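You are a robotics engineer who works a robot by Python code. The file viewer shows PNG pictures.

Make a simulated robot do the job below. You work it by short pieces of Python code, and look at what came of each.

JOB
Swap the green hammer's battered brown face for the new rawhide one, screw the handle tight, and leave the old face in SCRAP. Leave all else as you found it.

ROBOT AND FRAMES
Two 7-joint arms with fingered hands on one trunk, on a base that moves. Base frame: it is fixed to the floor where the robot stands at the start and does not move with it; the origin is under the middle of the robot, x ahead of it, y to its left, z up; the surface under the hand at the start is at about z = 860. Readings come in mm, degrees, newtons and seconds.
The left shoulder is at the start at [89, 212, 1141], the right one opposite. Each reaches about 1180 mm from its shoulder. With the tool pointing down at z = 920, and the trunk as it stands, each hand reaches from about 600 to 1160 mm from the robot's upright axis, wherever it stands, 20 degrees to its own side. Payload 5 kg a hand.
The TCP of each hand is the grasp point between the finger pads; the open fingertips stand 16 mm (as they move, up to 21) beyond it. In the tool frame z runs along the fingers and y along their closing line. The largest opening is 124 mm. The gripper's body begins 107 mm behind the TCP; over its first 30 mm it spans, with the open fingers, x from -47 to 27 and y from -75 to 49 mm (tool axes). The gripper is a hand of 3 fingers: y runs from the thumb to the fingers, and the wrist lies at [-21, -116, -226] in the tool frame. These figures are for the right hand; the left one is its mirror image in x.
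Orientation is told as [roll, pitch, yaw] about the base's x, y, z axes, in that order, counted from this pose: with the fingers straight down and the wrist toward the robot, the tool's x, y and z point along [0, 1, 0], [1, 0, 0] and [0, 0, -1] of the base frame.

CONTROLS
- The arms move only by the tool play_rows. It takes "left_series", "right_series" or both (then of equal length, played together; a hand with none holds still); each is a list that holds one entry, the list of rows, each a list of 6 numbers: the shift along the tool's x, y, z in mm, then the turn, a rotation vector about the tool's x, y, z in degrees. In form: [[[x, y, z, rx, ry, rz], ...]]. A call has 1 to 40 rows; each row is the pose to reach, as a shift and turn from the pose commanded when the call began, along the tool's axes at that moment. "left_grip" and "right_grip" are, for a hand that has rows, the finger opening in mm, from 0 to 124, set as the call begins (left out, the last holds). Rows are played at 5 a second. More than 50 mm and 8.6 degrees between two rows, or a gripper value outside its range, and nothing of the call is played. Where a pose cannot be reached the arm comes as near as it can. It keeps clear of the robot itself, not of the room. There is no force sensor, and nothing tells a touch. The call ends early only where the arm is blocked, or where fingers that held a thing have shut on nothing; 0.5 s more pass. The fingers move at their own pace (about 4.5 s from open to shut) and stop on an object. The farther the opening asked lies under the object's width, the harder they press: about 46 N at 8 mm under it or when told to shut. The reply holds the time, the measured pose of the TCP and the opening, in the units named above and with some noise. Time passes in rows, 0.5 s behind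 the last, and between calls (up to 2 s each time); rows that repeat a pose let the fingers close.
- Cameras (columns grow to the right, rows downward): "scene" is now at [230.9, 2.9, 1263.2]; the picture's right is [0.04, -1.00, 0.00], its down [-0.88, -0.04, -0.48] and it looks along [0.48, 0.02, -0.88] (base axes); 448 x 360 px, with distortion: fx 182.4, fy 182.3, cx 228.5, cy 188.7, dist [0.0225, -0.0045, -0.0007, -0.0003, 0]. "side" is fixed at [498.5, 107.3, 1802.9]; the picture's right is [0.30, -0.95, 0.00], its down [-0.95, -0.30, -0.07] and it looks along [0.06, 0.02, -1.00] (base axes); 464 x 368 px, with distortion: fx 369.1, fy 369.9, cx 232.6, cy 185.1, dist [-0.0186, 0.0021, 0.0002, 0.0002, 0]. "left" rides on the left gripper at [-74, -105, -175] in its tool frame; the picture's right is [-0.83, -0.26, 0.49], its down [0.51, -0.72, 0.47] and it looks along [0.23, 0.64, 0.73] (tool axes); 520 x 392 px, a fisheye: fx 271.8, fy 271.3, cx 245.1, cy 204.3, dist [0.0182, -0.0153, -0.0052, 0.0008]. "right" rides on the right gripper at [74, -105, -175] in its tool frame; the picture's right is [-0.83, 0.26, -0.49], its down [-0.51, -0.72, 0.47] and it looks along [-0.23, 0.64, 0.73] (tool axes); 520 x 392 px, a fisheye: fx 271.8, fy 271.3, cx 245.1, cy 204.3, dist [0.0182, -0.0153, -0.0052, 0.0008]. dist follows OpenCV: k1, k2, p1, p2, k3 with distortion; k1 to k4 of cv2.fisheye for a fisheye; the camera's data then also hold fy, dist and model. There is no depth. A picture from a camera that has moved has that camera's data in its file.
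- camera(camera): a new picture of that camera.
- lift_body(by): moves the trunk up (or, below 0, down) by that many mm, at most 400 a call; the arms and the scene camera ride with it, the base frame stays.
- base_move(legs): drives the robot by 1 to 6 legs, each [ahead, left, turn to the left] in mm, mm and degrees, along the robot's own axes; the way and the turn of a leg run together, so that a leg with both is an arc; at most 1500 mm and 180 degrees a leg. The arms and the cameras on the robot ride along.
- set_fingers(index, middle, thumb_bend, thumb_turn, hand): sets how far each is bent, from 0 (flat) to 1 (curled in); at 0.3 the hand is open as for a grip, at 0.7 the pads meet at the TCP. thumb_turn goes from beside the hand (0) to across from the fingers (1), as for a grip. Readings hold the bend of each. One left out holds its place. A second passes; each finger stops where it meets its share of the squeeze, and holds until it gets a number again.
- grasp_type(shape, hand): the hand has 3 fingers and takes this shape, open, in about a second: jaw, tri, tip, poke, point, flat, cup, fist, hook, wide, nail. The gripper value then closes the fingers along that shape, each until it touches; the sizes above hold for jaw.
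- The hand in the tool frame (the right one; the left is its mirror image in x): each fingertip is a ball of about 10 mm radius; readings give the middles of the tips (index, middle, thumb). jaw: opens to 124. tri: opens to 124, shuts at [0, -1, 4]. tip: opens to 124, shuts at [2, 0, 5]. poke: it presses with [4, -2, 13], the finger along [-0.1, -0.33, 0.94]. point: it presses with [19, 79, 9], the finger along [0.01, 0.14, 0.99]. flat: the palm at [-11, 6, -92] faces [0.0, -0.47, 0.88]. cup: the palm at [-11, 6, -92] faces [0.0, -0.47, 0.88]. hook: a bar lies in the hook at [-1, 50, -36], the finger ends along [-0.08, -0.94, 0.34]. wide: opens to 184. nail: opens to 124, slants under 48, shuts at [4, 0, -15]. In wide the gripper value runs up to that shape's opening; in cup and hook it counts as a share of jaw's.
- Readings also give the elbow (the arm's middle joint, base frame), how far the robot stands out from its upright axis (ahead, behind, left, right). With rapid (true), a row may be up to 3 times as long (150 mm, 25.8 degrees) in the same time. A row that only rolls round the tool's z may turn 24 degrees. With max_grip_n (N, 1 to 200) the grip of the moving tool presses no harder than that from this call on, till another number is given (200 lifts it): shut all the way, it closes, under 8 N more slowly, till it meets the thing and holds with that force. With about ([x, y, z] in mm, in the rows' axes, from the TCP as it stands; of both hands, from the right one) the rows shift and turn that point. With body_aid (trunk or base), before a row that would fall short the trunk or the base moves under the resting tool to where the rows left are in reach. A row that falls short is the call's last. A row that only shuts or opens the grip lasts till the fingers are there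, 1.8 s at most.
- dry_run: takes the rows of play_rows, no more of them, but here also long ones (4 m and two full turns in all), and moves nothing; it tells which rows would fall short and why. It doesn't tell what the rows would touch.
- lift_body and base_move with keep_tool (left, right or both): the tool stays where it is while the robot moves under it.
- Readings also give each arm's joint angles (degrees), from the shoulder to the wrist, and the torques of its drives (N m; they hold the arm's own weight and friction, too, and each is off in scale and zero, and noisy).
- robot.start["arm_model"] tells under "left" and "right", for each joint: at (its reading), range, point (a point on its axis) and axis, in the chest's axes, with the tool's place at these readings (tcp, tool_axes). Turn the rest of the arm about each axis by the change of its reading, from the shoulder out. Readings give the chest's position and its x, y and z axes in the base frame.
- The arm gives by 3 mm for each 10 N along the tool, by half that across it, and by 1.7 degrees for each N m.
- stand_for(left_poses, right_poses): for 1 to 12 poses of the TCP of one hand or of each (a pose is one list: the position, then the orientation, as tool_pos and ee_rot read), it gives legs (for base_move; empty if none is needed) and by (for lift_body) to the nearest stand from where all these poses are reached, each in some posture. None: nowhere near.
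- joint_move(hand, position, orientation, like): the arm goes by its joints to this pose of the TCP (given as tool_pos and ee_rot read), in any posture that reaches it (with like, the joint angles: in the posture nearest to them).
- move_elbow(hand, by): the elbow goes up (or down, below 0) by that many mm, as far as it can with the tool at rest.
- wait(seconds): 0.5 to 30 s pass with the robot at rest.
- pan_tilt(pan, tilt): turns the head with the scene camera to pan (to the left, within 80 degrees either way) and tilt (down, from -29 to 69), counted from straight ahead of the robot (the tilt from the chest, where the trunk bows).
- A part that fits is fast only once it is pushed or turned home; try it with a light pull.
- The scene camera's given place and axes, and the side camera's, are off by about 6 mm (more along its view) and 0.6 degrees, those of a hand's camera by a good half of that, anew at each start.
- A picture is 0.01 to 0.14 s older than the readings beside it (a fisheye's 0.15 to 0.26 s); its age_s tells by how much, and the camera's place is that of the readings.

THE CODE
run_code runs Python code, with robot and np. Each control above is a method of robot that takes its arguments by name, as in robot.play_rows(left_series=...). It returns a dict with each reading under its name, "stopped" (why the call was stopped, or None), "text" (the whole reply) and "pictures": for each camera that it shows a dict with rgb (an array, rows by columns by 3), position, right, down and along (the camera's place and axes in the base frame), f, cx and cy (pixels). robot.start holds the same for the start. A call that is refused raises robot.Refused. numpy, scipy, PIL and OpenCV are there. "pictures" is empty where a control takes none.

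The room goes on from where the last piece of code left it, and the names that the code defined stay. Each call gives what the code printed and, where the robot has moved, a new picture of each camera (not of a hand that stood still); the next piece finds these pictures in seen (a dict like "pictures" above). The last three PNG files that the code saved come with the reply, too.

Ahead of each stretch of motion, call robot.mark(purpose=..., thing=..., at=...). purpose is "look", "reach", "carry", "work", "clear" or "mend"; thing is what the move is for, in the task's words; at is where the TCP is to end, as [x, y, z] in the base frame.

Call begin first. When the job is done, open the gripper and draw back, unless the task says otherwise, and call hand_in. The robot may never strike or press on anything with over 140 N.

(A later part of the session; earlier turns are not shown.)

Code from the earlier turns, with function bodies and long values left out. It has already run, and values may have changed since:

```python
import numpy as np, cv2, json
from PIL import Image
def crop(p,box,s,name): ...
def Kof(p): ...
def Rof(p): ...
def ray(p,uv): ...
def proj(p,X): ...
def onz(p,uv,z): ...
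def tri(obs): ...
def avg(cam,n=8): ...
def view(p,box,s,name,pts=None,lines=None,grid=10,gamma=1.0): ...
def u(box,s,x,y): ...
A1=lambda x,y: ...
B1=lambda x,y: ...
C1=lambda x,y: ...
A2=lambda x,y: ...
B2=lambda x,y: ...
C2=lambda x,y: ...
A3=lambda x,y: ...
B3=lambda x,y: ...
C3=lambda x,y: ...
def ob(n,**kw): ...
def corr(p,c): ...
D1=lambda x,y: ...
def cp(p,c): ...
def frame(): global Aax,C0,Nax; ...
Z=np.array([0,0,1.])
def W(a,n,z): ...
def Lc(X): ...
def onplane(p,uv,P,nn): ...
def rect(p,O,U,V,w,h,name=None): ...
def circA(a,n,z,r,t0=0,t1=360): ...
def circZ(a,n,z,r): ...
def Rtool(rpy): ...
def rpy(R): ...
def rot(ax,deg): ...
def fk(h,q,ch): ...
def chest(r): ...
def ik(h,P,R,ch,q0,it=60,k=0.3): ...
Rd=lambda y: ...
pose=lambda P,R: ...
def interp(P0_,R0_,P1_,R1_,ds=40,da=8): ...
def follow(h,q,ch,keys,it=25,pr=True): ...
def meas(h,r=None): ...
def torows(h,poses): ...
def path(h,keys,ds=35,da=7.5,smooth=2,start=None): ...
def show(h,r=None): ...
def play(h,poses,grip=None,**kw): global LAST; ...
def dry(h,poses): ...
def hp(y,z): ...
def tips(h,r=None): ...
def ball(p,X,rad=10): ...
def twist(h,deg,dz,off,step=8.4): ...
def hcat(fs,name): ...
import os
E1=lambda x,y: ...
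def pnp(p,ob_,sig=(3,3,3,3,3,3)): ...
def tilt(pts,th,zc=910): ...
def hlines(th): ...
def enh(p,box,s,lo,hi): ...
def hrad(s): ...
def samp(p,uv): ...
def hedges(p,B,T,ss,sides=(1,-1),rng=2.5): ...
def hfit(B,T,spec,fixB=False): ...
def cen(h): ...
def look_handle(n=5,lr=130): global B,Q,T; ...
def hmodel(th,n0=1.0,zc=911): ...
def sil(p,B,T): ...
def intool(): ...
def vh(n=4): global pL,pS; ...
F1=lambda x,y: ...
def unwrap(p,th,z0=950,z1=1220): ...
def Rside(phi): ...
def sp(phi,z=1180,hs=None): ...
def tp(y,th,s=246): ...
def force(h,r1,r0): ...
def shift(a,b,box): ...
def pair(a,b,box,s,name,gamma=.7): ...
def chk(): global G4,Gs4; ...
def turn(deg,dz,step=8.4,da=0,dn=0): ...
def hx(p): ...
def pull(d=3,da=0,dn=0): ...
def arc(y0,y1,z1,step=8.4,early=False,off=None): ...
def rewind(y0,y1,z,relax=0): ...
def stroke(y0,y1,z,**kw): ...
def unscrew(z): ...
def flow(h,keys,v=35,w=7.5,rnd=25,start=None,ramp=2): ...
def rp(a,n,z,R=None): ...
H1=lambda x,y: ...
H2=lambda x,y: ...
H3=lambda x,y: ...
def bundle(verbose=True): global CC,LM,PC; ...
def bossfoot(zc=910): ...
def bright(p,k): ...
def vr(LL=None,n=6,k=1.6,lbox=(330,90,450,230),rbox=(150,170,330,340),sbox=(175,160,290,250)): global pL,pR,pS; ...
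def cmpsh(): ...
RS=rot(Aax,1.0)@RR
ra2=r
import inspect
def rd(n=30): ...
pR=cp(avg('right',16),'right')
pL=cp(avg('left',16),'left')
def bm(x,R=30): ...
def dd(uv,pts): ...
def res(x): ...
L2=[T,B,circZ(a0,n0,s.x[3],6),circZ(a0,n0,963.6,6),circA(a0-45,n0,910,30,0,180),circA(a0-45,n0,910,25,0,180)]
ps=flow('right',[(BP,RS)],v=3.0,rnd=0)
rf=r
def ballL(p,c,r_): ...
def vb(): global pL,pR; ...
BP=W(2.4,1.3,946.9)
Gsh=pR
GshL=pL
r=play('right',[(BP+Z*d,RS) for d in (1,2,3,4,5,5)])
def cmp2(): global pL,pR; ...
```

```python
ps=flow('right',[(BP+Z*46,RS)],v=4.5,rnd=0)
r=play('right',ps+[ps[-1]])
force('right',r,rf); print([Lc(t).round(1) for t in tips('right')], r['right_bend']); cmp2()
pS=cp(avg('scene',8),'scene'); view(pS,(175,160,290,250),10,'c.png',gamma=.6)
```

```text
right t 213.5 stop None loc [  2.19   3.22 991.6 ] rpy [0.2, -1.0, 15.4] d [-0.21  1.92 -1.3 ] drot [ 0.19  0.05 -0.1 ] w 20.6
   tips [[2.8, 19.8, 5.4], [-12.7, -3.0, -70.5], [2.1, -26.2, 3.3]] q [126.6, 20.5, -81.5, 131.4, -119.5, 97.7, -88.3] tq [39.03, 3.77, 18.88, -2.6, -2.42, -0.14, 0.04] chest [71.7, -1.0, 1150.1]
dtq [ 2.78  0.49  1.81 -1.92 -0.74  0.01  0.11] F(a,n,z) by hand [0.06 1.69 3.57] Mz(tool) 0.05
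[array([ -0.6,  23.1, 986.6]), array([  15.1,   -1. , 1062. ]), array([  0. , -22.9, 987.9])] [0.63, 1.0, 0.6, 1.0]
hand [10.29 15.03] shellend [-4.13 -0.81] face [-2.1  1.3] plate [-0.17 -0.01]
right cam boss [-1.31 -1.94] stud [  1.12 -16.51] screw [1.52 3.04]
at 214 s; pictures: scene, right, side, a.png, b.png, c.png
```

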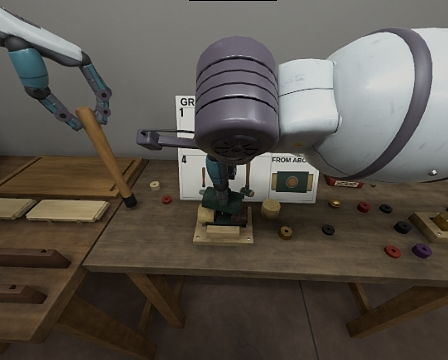

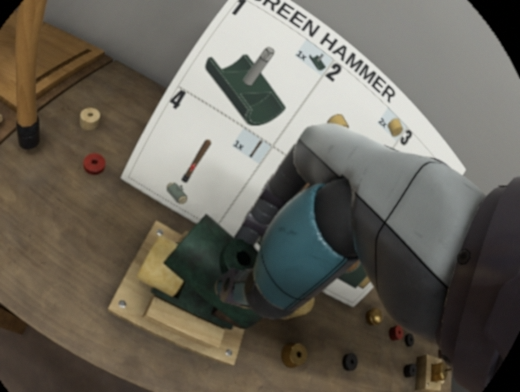

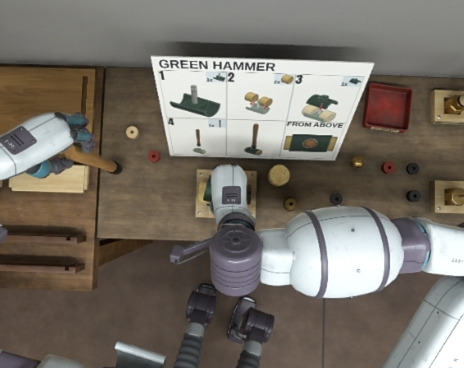

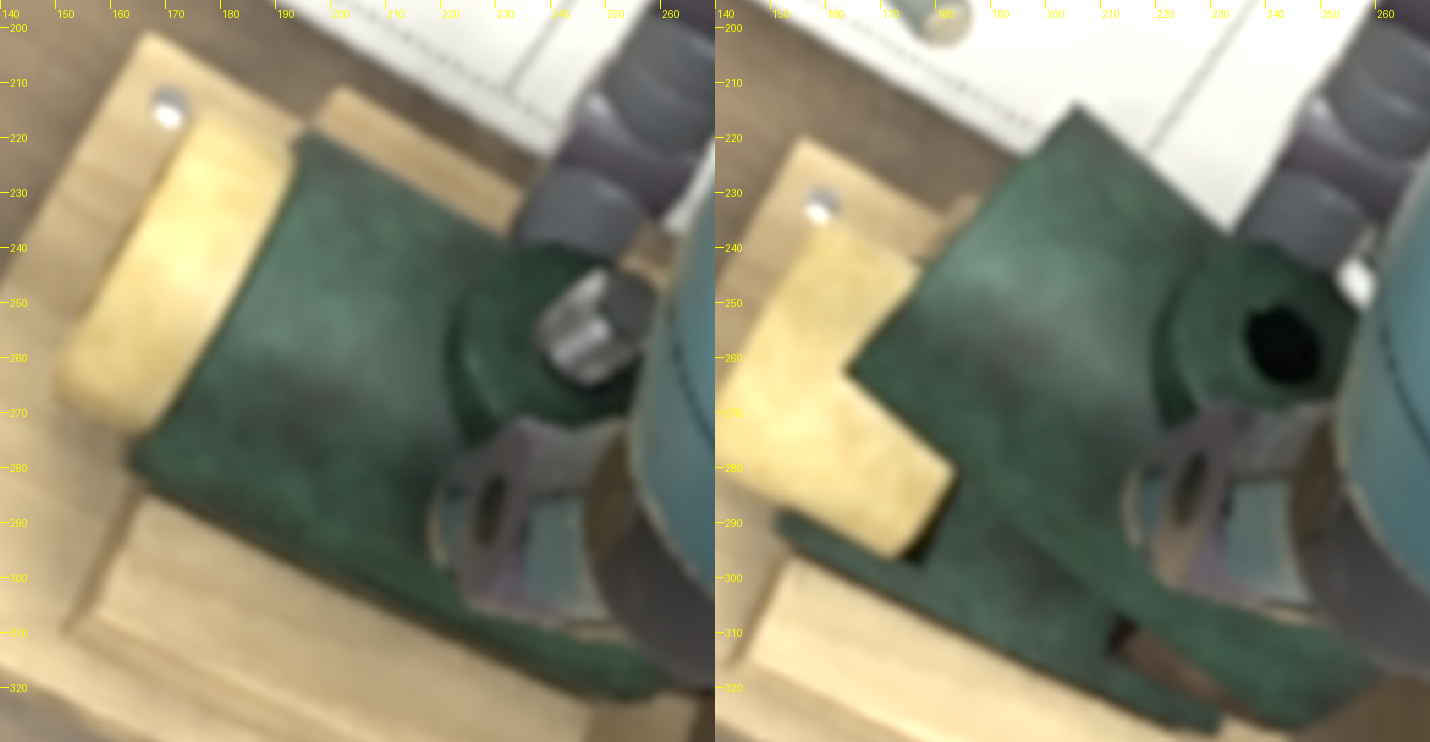

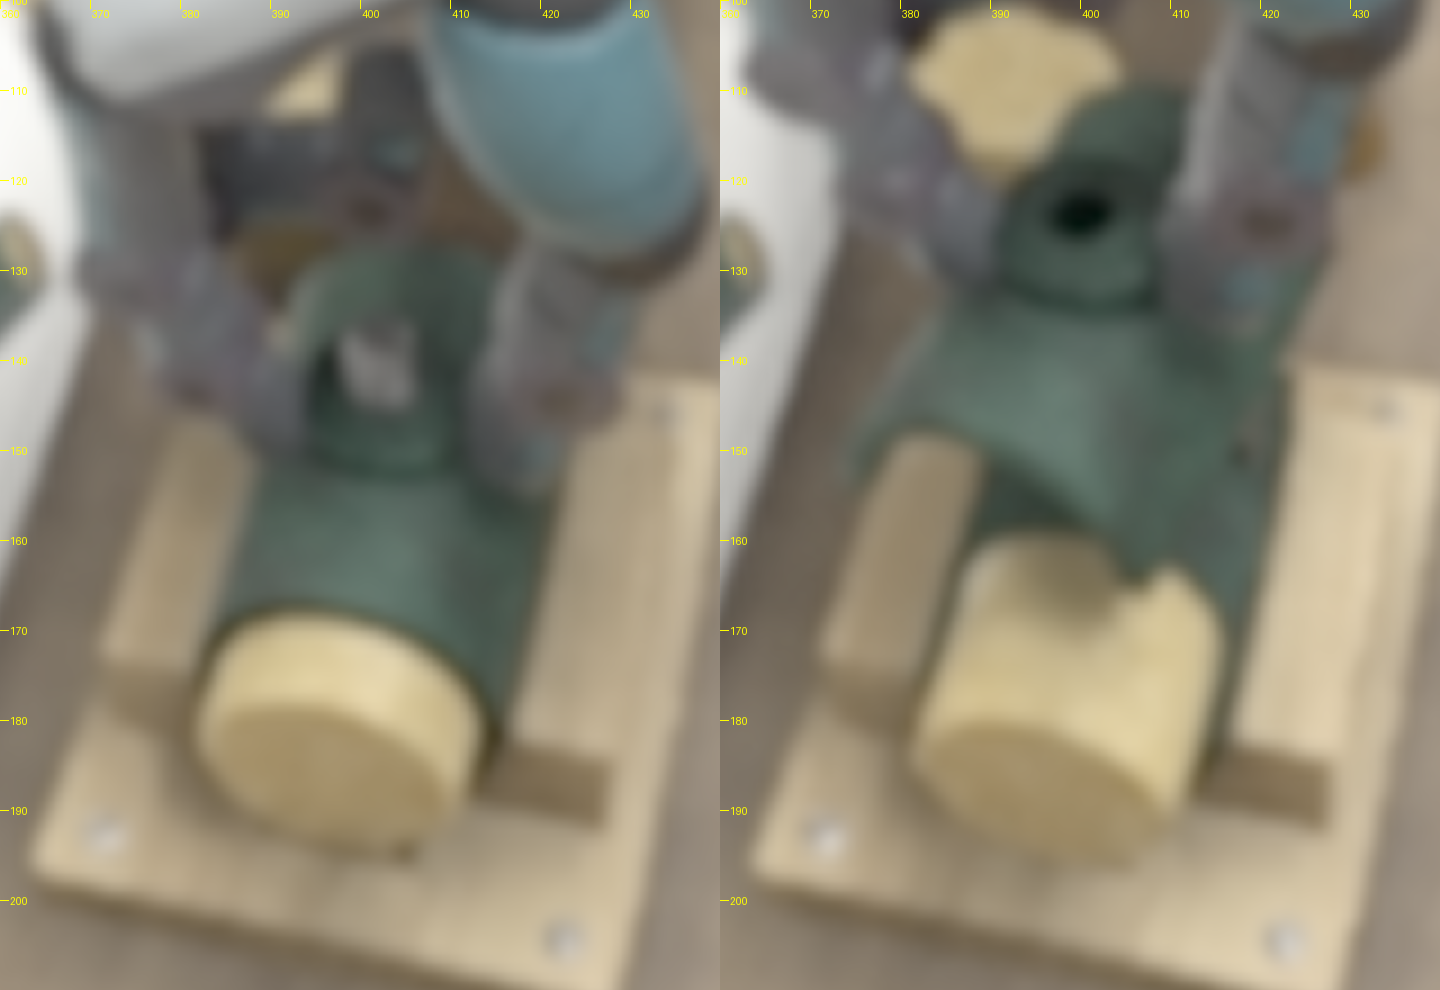

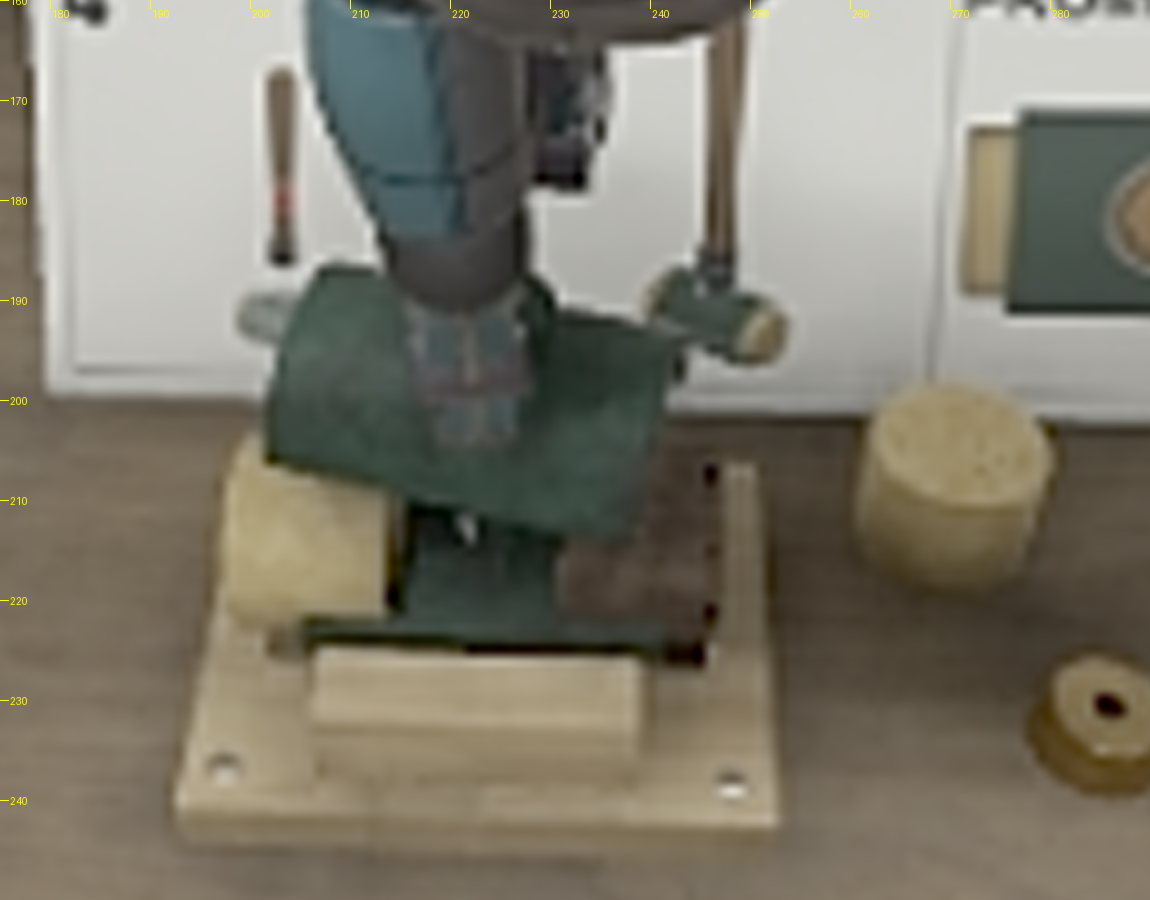

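```python
Gheld=pR
SPK=W(-140,-15,894.0)
robot.mark(purpose='carry',thing="upper shell of the green hammer's head",at=list(SPK))
ps=flow('right',[(W(-10,1.3,1008),RS),(W(-135,-14,1003),RS),(W(-140,-15,950),RS),(SPK+Z*7,RS)],v=22,rnd=25,ramp=3)
ps+=[(SPK+Z*d,RS) for d in (4,2,0,0)]
print(len(ps),[Lc(p_[0]).round(0).tolist() for p_ in ps])
r=play('right',ps); rdn=r
vr(None,lbox=(290,170,430,310))
```

```text
19 [[-1.0, 1.0, 996.0], [-8.0, 1.0, 1002.0], [-22.0, -0.0, 1007.0], [-42.0, -3.0, 1007.0], [-62.0, -5.0, 1006.0], [-83.0, -8.0, 1005.0], [-103.0, -10.0, 1004.0], [-123.0, -13.0, 1002.0], [-134.0, -14.0, 992.0], [-138.0, -15.0, 973.0], [-139.0, -15.0, 952.0], [-140.0, -15.0, 932.0], [-140.0, -15.0, 916.0], [-140.0, -15.0, 906.0], [-140.0, -15.0, 901.0], [-140.0, -15.0, 898.0], [-140.0, -15.0, 896.0], [-140.0, -15.0, 894.0], [-140.0, -15.0, 894.0]]
right t 217.5 stop None loc [-140.4   -13.26  895.  ] rpy [0.2, -1.1, 15.3] d [-0.4   1.74  1.  ] drot [ 0.22 -0.04 -0.2 ] w 20.5
   tips [[2.8, 19.8, 5.4], [-12.7, -3.0, -70.5], [0.0, -25.5, 3.3]] q [129.6, 0.7, -96.4, 122.9, -124.7, 93.0, -71.7] tq [35.21, 3.6, 17.45, 0.41, -1.75, 0.17, 0.09] chest [74.8, -0.3, 1149.1]
at 217 s; pictures: scene, right, side, a.png, b.png, c.png
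```

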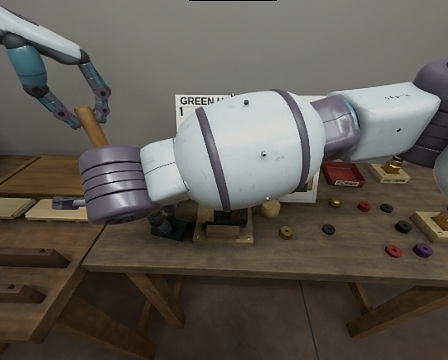

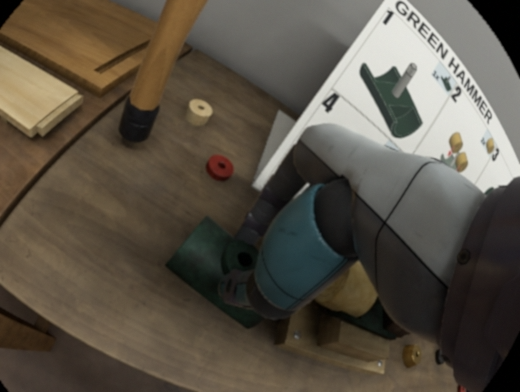

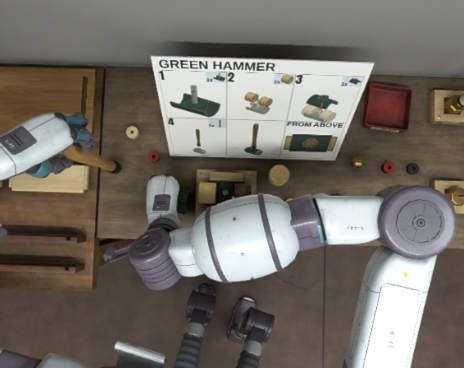

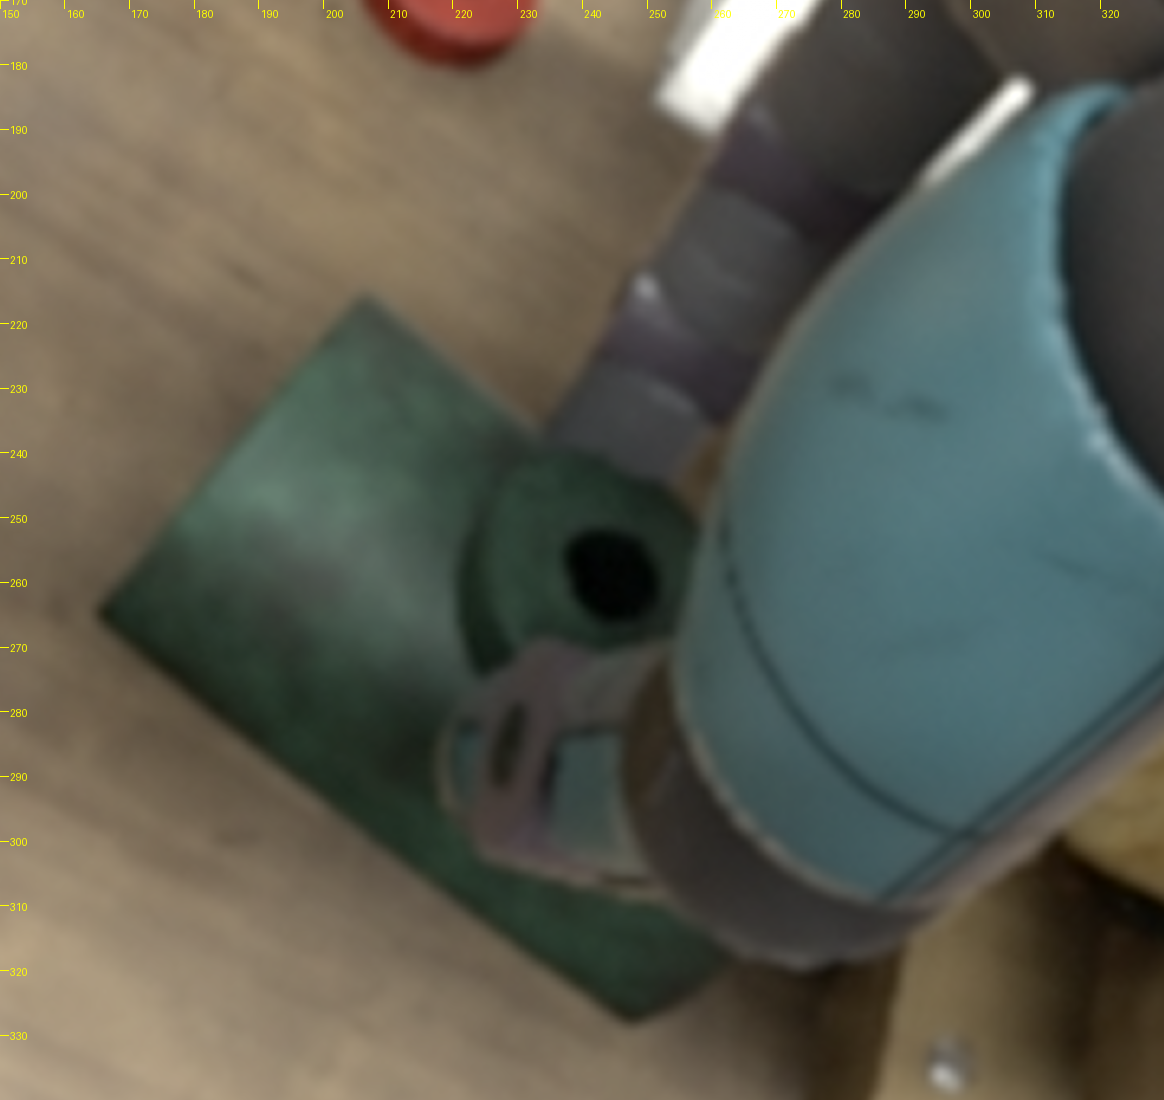

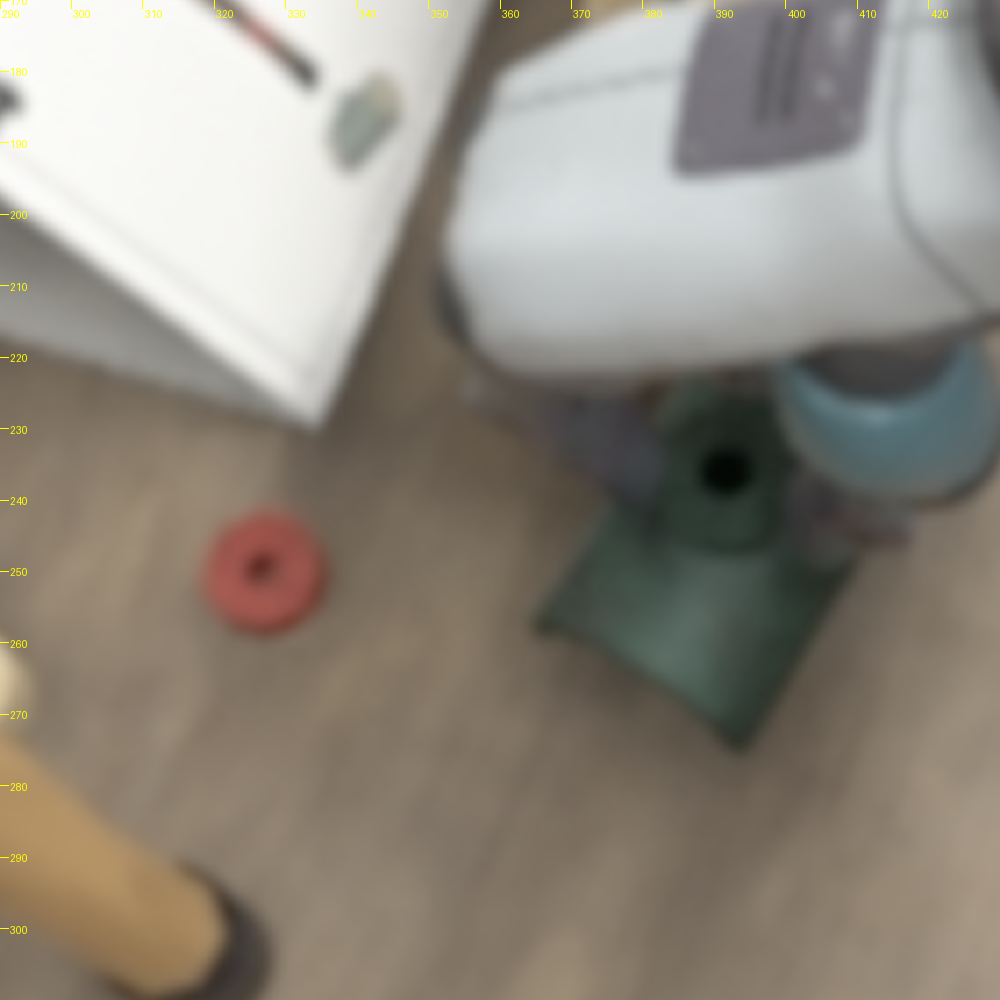

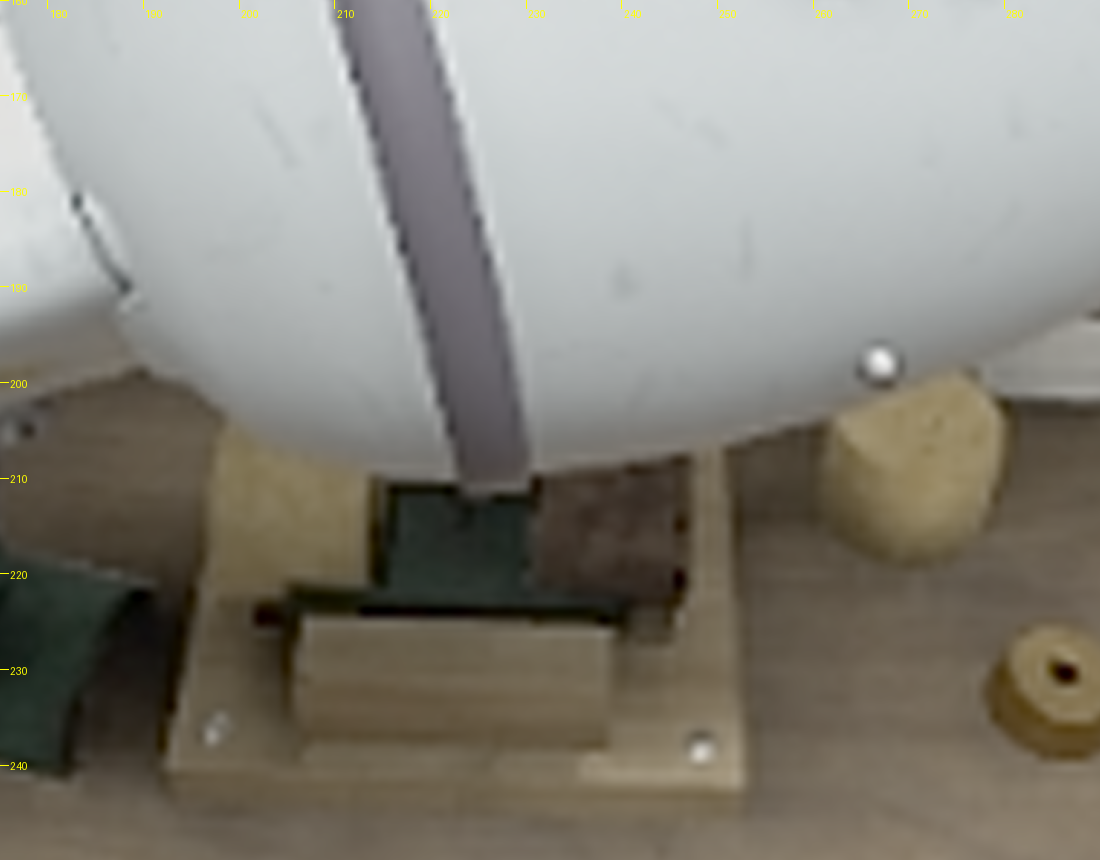

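```python
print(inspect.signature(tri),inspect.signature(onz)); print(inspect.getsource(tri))
for p_,uv in ((pR,(165,264.5)),(pL,(393.5,275.5)),(pL,(364.7,258.7)),(pR,(247.5,328.2)),(pS,(180,241.2))):
    print([Lc(onz(p_,uv,z)).round(1) for z in (860,865)])
Gpark=pR; GparkL=pL
```

```text
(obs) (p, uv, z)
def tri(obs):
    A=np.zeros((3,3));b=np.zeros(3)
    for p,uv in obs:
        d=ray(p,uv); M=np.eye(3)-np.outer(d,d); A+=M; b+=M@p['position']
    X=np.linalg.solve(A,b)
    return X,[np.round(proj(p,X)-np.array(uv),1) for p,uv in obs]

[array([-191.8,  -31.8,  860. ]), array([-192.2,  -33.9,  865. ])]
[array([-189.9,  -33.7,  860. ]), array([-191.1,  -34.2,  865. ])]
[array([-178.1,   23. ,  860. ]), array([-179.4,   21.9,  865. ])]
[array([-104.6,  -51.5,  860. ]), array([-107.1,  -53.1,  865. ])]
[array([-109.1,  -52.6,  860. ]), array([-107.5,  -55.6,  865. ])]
at 217 s; pictures: none, as the robot has not moved
```

```python
Rplace=rot(Nax,45)@RS
Rpick=rot(Z,50)@rot(Nax,-45)@RS
PRE=W(72,0.5,975)
ps=[(SPK,RS)]*3+flow('right',[(SPK+Z*85,RS),(W(-90,-10,1005),RS),(W(40,0,1000),rot(Nax,35)@RS),(PRE,Rplace)],v=26,w=7,rnd=25,ramp=3)
dry('right',ps)
robot.mark(purpose='reach',thing="battered brown face",at=list(PRE))
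r=play('right',ps,grip=100)
r=robot.grasp_type(shape='jaw',hand='right'); LAST=r; print(r['right_fingertips'],r['stopped'])
vr(None,lbox=(340,90,460,290),rbox=(130,180,330,392),sbox=(150,160,290,250))
```

```text
19 every row is in reach
right fingertips at the last pose, as now bent (base frame): [[565.0, 71.0, 973.0], [559.0, 3.0, 1016.0], [522.0, 57.0, 972.0]]
right t 223.6 stop None loc [ 71.77   2.29 973.9 ] rpy [45.1, -0.7, 14.9] d [-0.23  1.79 -1.1 ] drot [0.09 0.03 0.11] w 99.9
   tips [[-0.5, 57.9, 5.0], [-12.6, -5.8, -56.8], [0.2, -60.8, 3.7]] q [108.6, 52.6, -77.4, 138.1, -125.2, 48.0, -85.2] tq [29.62, 5.41, 16.27, 2.55, -1.13, -1.3, 0.0] chest [71.4, -0.4, 1151.8]
[[7.8, 70.7, 3.5], [-15.9, 65.7, 5.0], [-0.2, -72.4, 1.6]] None
at 225 s; pictures: scene, right, side, a.png, b.png, c.png
```

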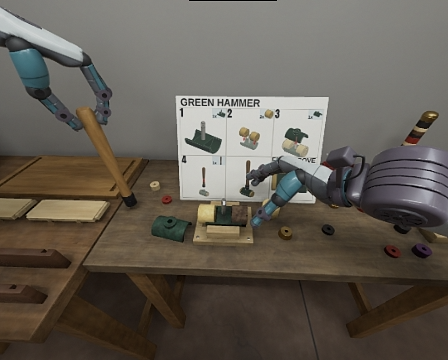

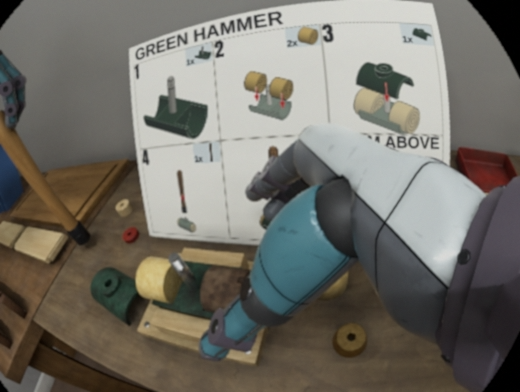

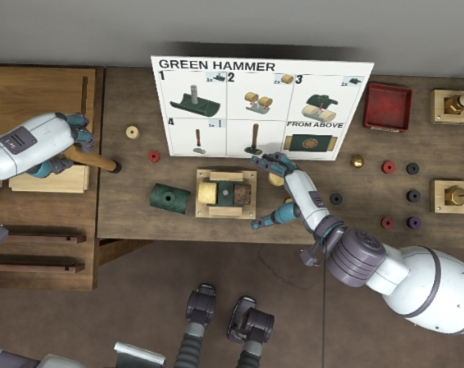

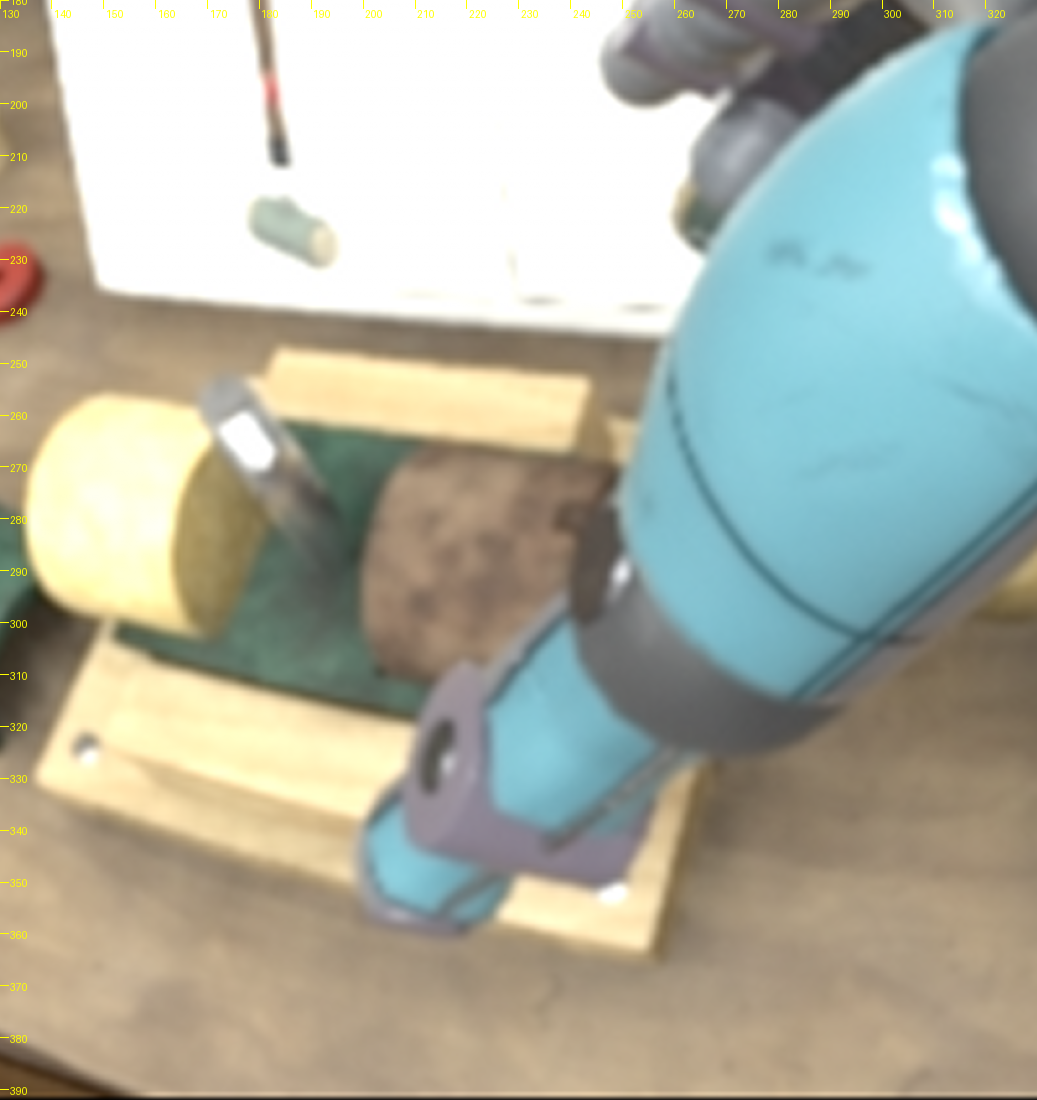

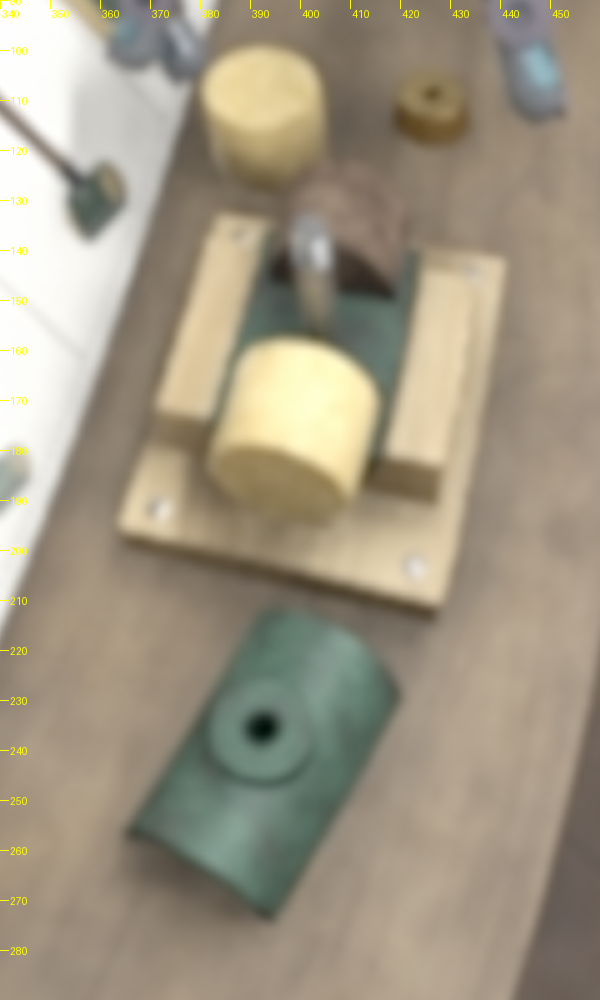

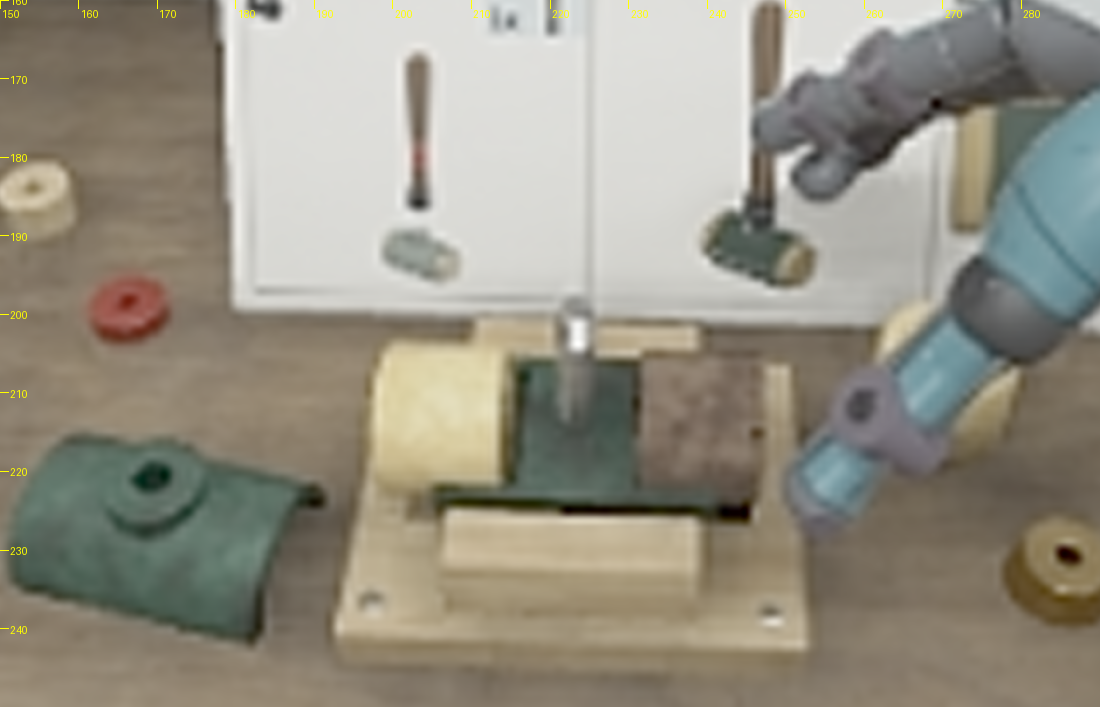

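```python
def headL(aL=-61,aR=59,n0=1,z=909.7,L=38,r_=25):
    return [circA(aL,n0,z,r_,0,360),circA(aL+L,n0,z,r_,0,180),circA(aR,n0,z,r_,0,360),circA(aR-L,n0,z,r_,0,180),circZ(1,n0,963.6,6),circZ(1,n0,908,6),
            [W(-44.5,n0-29,908),W(45.5,n0-29,908),W(45.5,n0+29,908),W(-44.5,n0+29,908),W(-44.5,n0-29,908)],
            [W(-76,-60,876),W(76,-60,876),W(76,60,876),W(-76,60,876),W(-76,-60,876)]]
HL=headL()
pR=cp(avg('right',12),'right'); pL=cp(avg('left',12),'left'); pS=cp(avg('scene',12),'scene'); pD=cp(avg('side',12),'side')
Hopen=(pR,pL,pS,pD)
view(pR,(125,235,270,370),8,'a.png',gamma=.7,lines=HL)
view(pL,(360,115,445,215),11,'b.png',gamma=.7,lines=HL)
view(pS,(188,192,258,247),11,'t1.png',gamma=.7,lines=HL); view(pD,(192,166,262,221),11,'t2.png',gamma=.7,lines=HL)
Image.fromarray(np.hstack([np.array(Image.open(f)) for f in ('t1.png','t2.png')])).save('c.png'); os.remove('t1.png'); os.remove('t2.png')
```

```text
at 225 s; pictures: a.png, b.png, c.png
```

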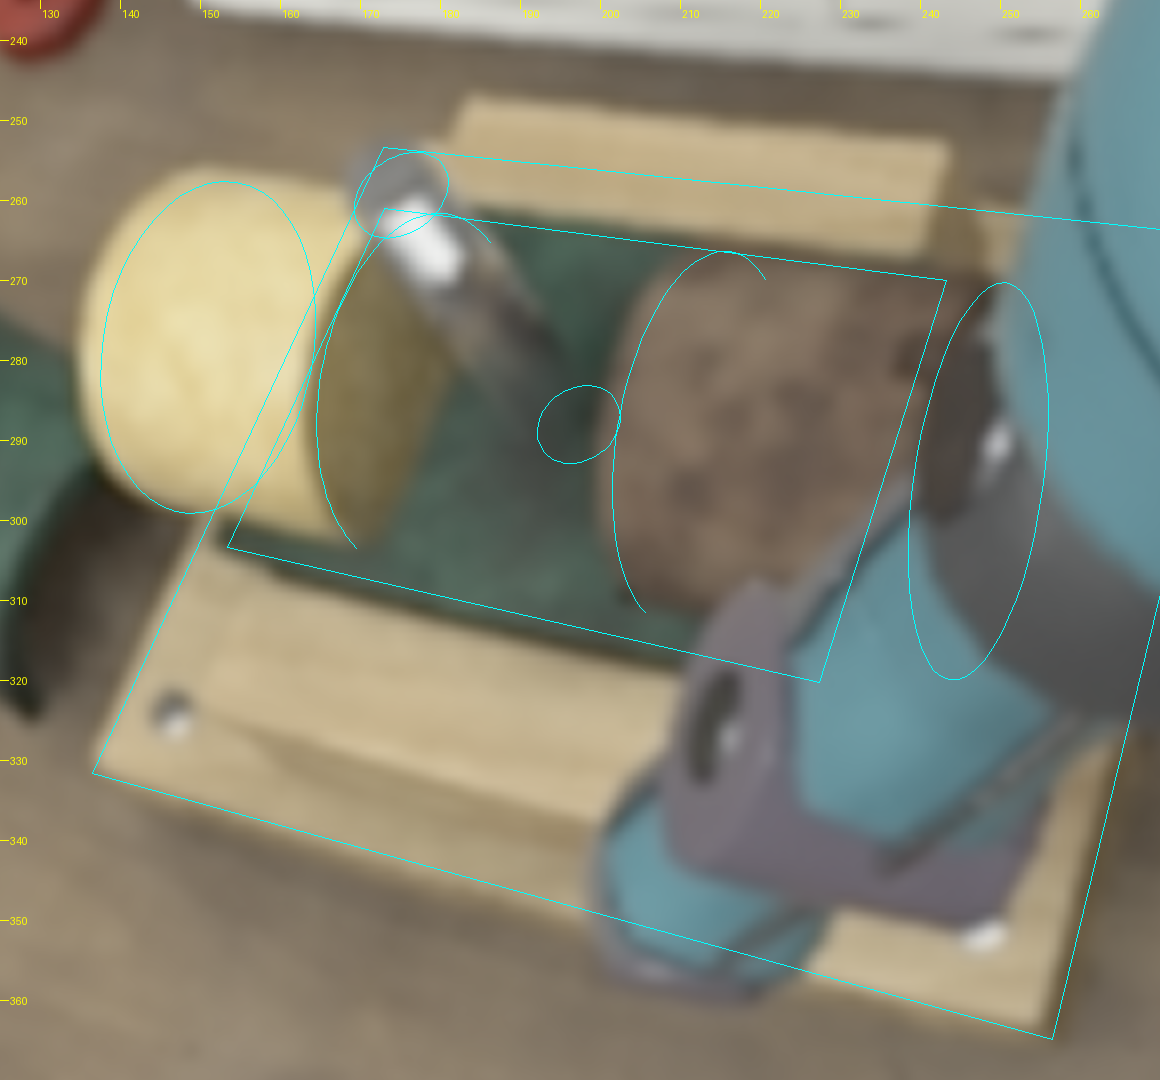

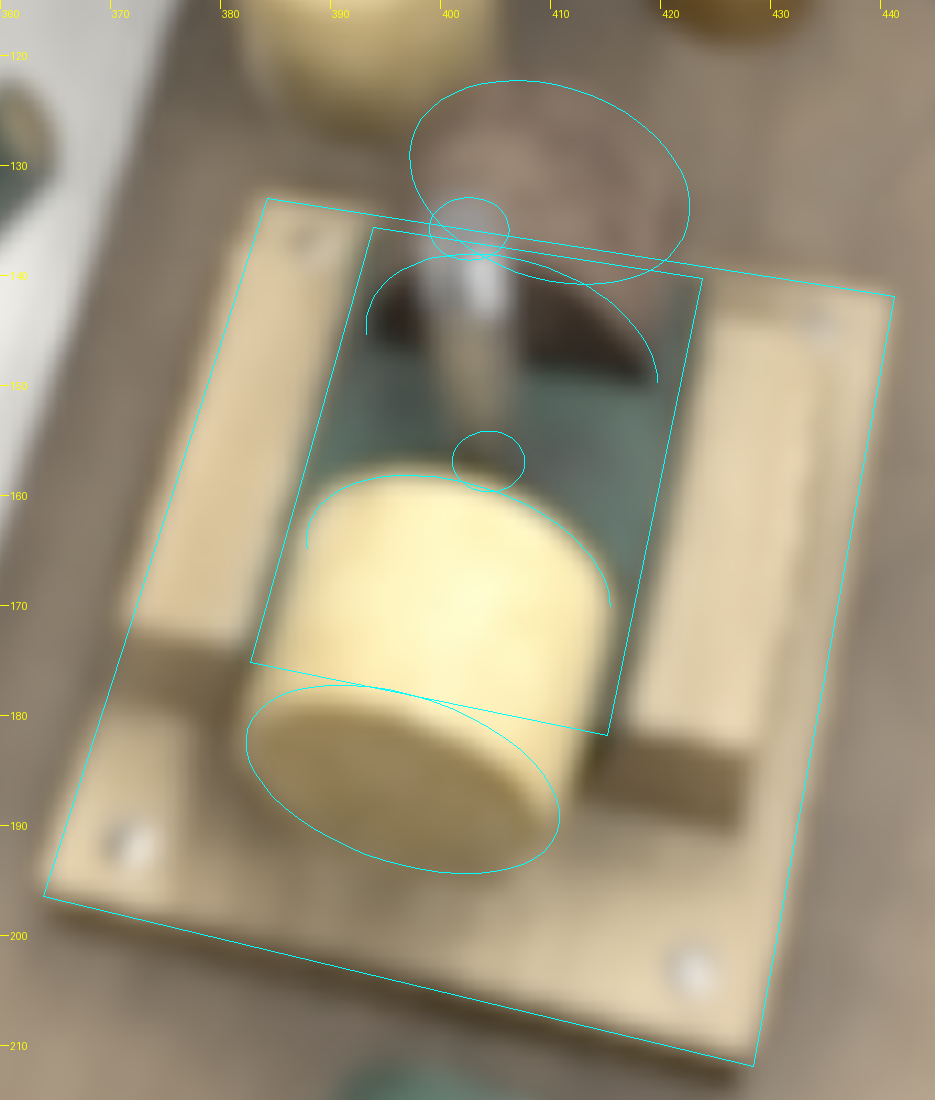

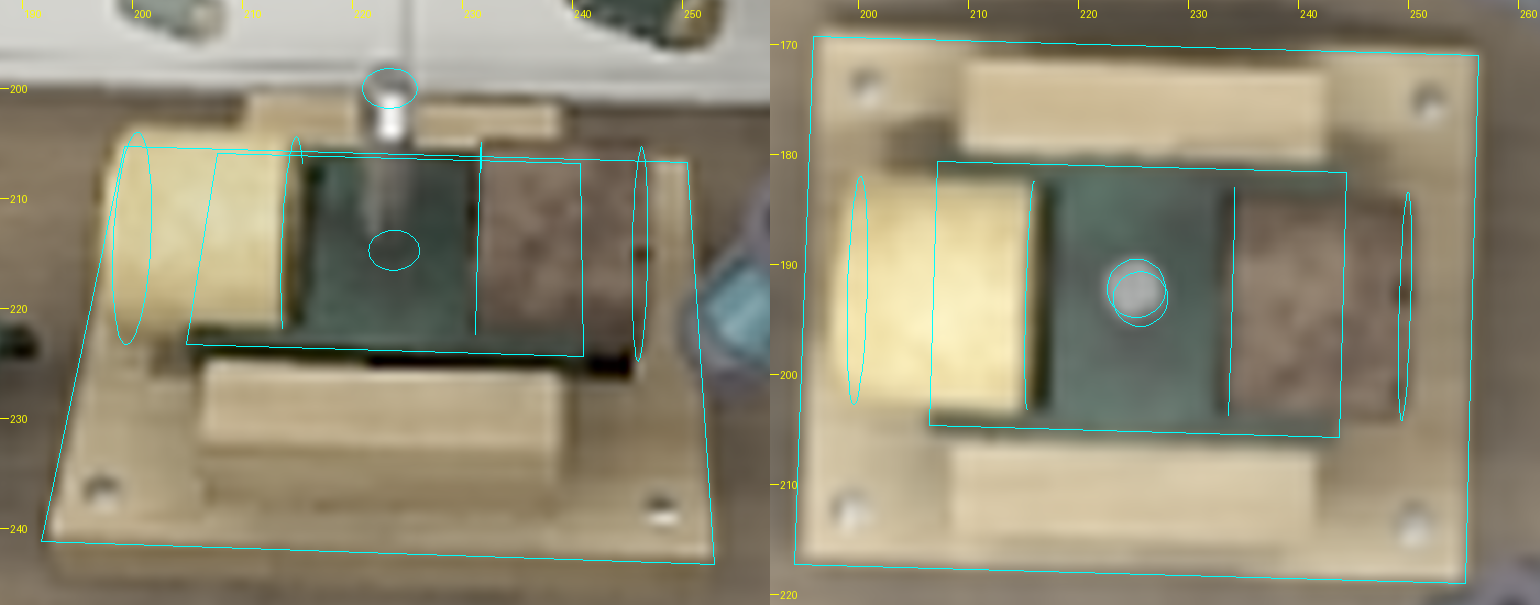

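```python
Rplace=rot(Aax,-4)@rot(Z,0.6)@rot(Nax,45)@RS
FP=W(46.5,-2.0,919.6)
robot.mark(purpose='reach',thing="battered brown face",at=list(FP))
ps=flow('right',[(FP+W(6,0,16)-W(0,0,0),Rplace),(FP,Rplace)],v=7,rnd=10)
r=play('right',ps+[ps[-1]],grip=64,max_grip_n=12); rf=r
print([Lc(t).round(1) for t in tips('right')])
def vt(lines=[],rbox=(170,190,310,330),lbox=(375,95,455,175),sbox=(210,180,290,245)):
    global pR,pL,pS
    pR=cp(avg('right',8),'right'); pL=cp(avg('left',8),'left'); pS=cp(avg('scene',8),'scene'); t=tips('right')
    for p_,box,nm in ((pR,rbox,'a.png'),(pL,lbox,'b.png'),(pS,sbox,'c.png')):
        view(p_,box,min(1000/(box[2]-box[0]),900/(box[3]-box[1])),nm,gamma=.6,lines=list(lines)+[ballL(p_,t[i],(8.5,8.5,11.5)[i]) for i in range(3)])
HL=headL(aL=-63.5,aR=58.8,L=40)
vt(HL)
```

```text
right t 227.3 stop None loc [ 47.64  -1.29 919.3 ] rpy [44.9, 3.0, 15.2] d [ 1.14  0.71 -0.3 ] drot [-0.02 -0.31 -0.19] w 63.8
   tips [[9.2, 41.4, 5.7], [-16.2, 42.2, 4.8], [-0.1, -43.0, 4.3]] q [104.6, 48.8, -80.5, 136.5, -130.1, 48.8, -82.8] tq [30.77, 5.97, 18.27, 5.19, -1.24, -1.21, 0.11] chest [71.5, -0.2, 1151.3]
[array([ 37.3,  40.2, 919.6]), array([ 55.9,  40. , 902.3]), array([ 44.4, -44.4, 918.4])]
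at 227 s; pictures: scene, right, side, a.png, b.png, c.png
```

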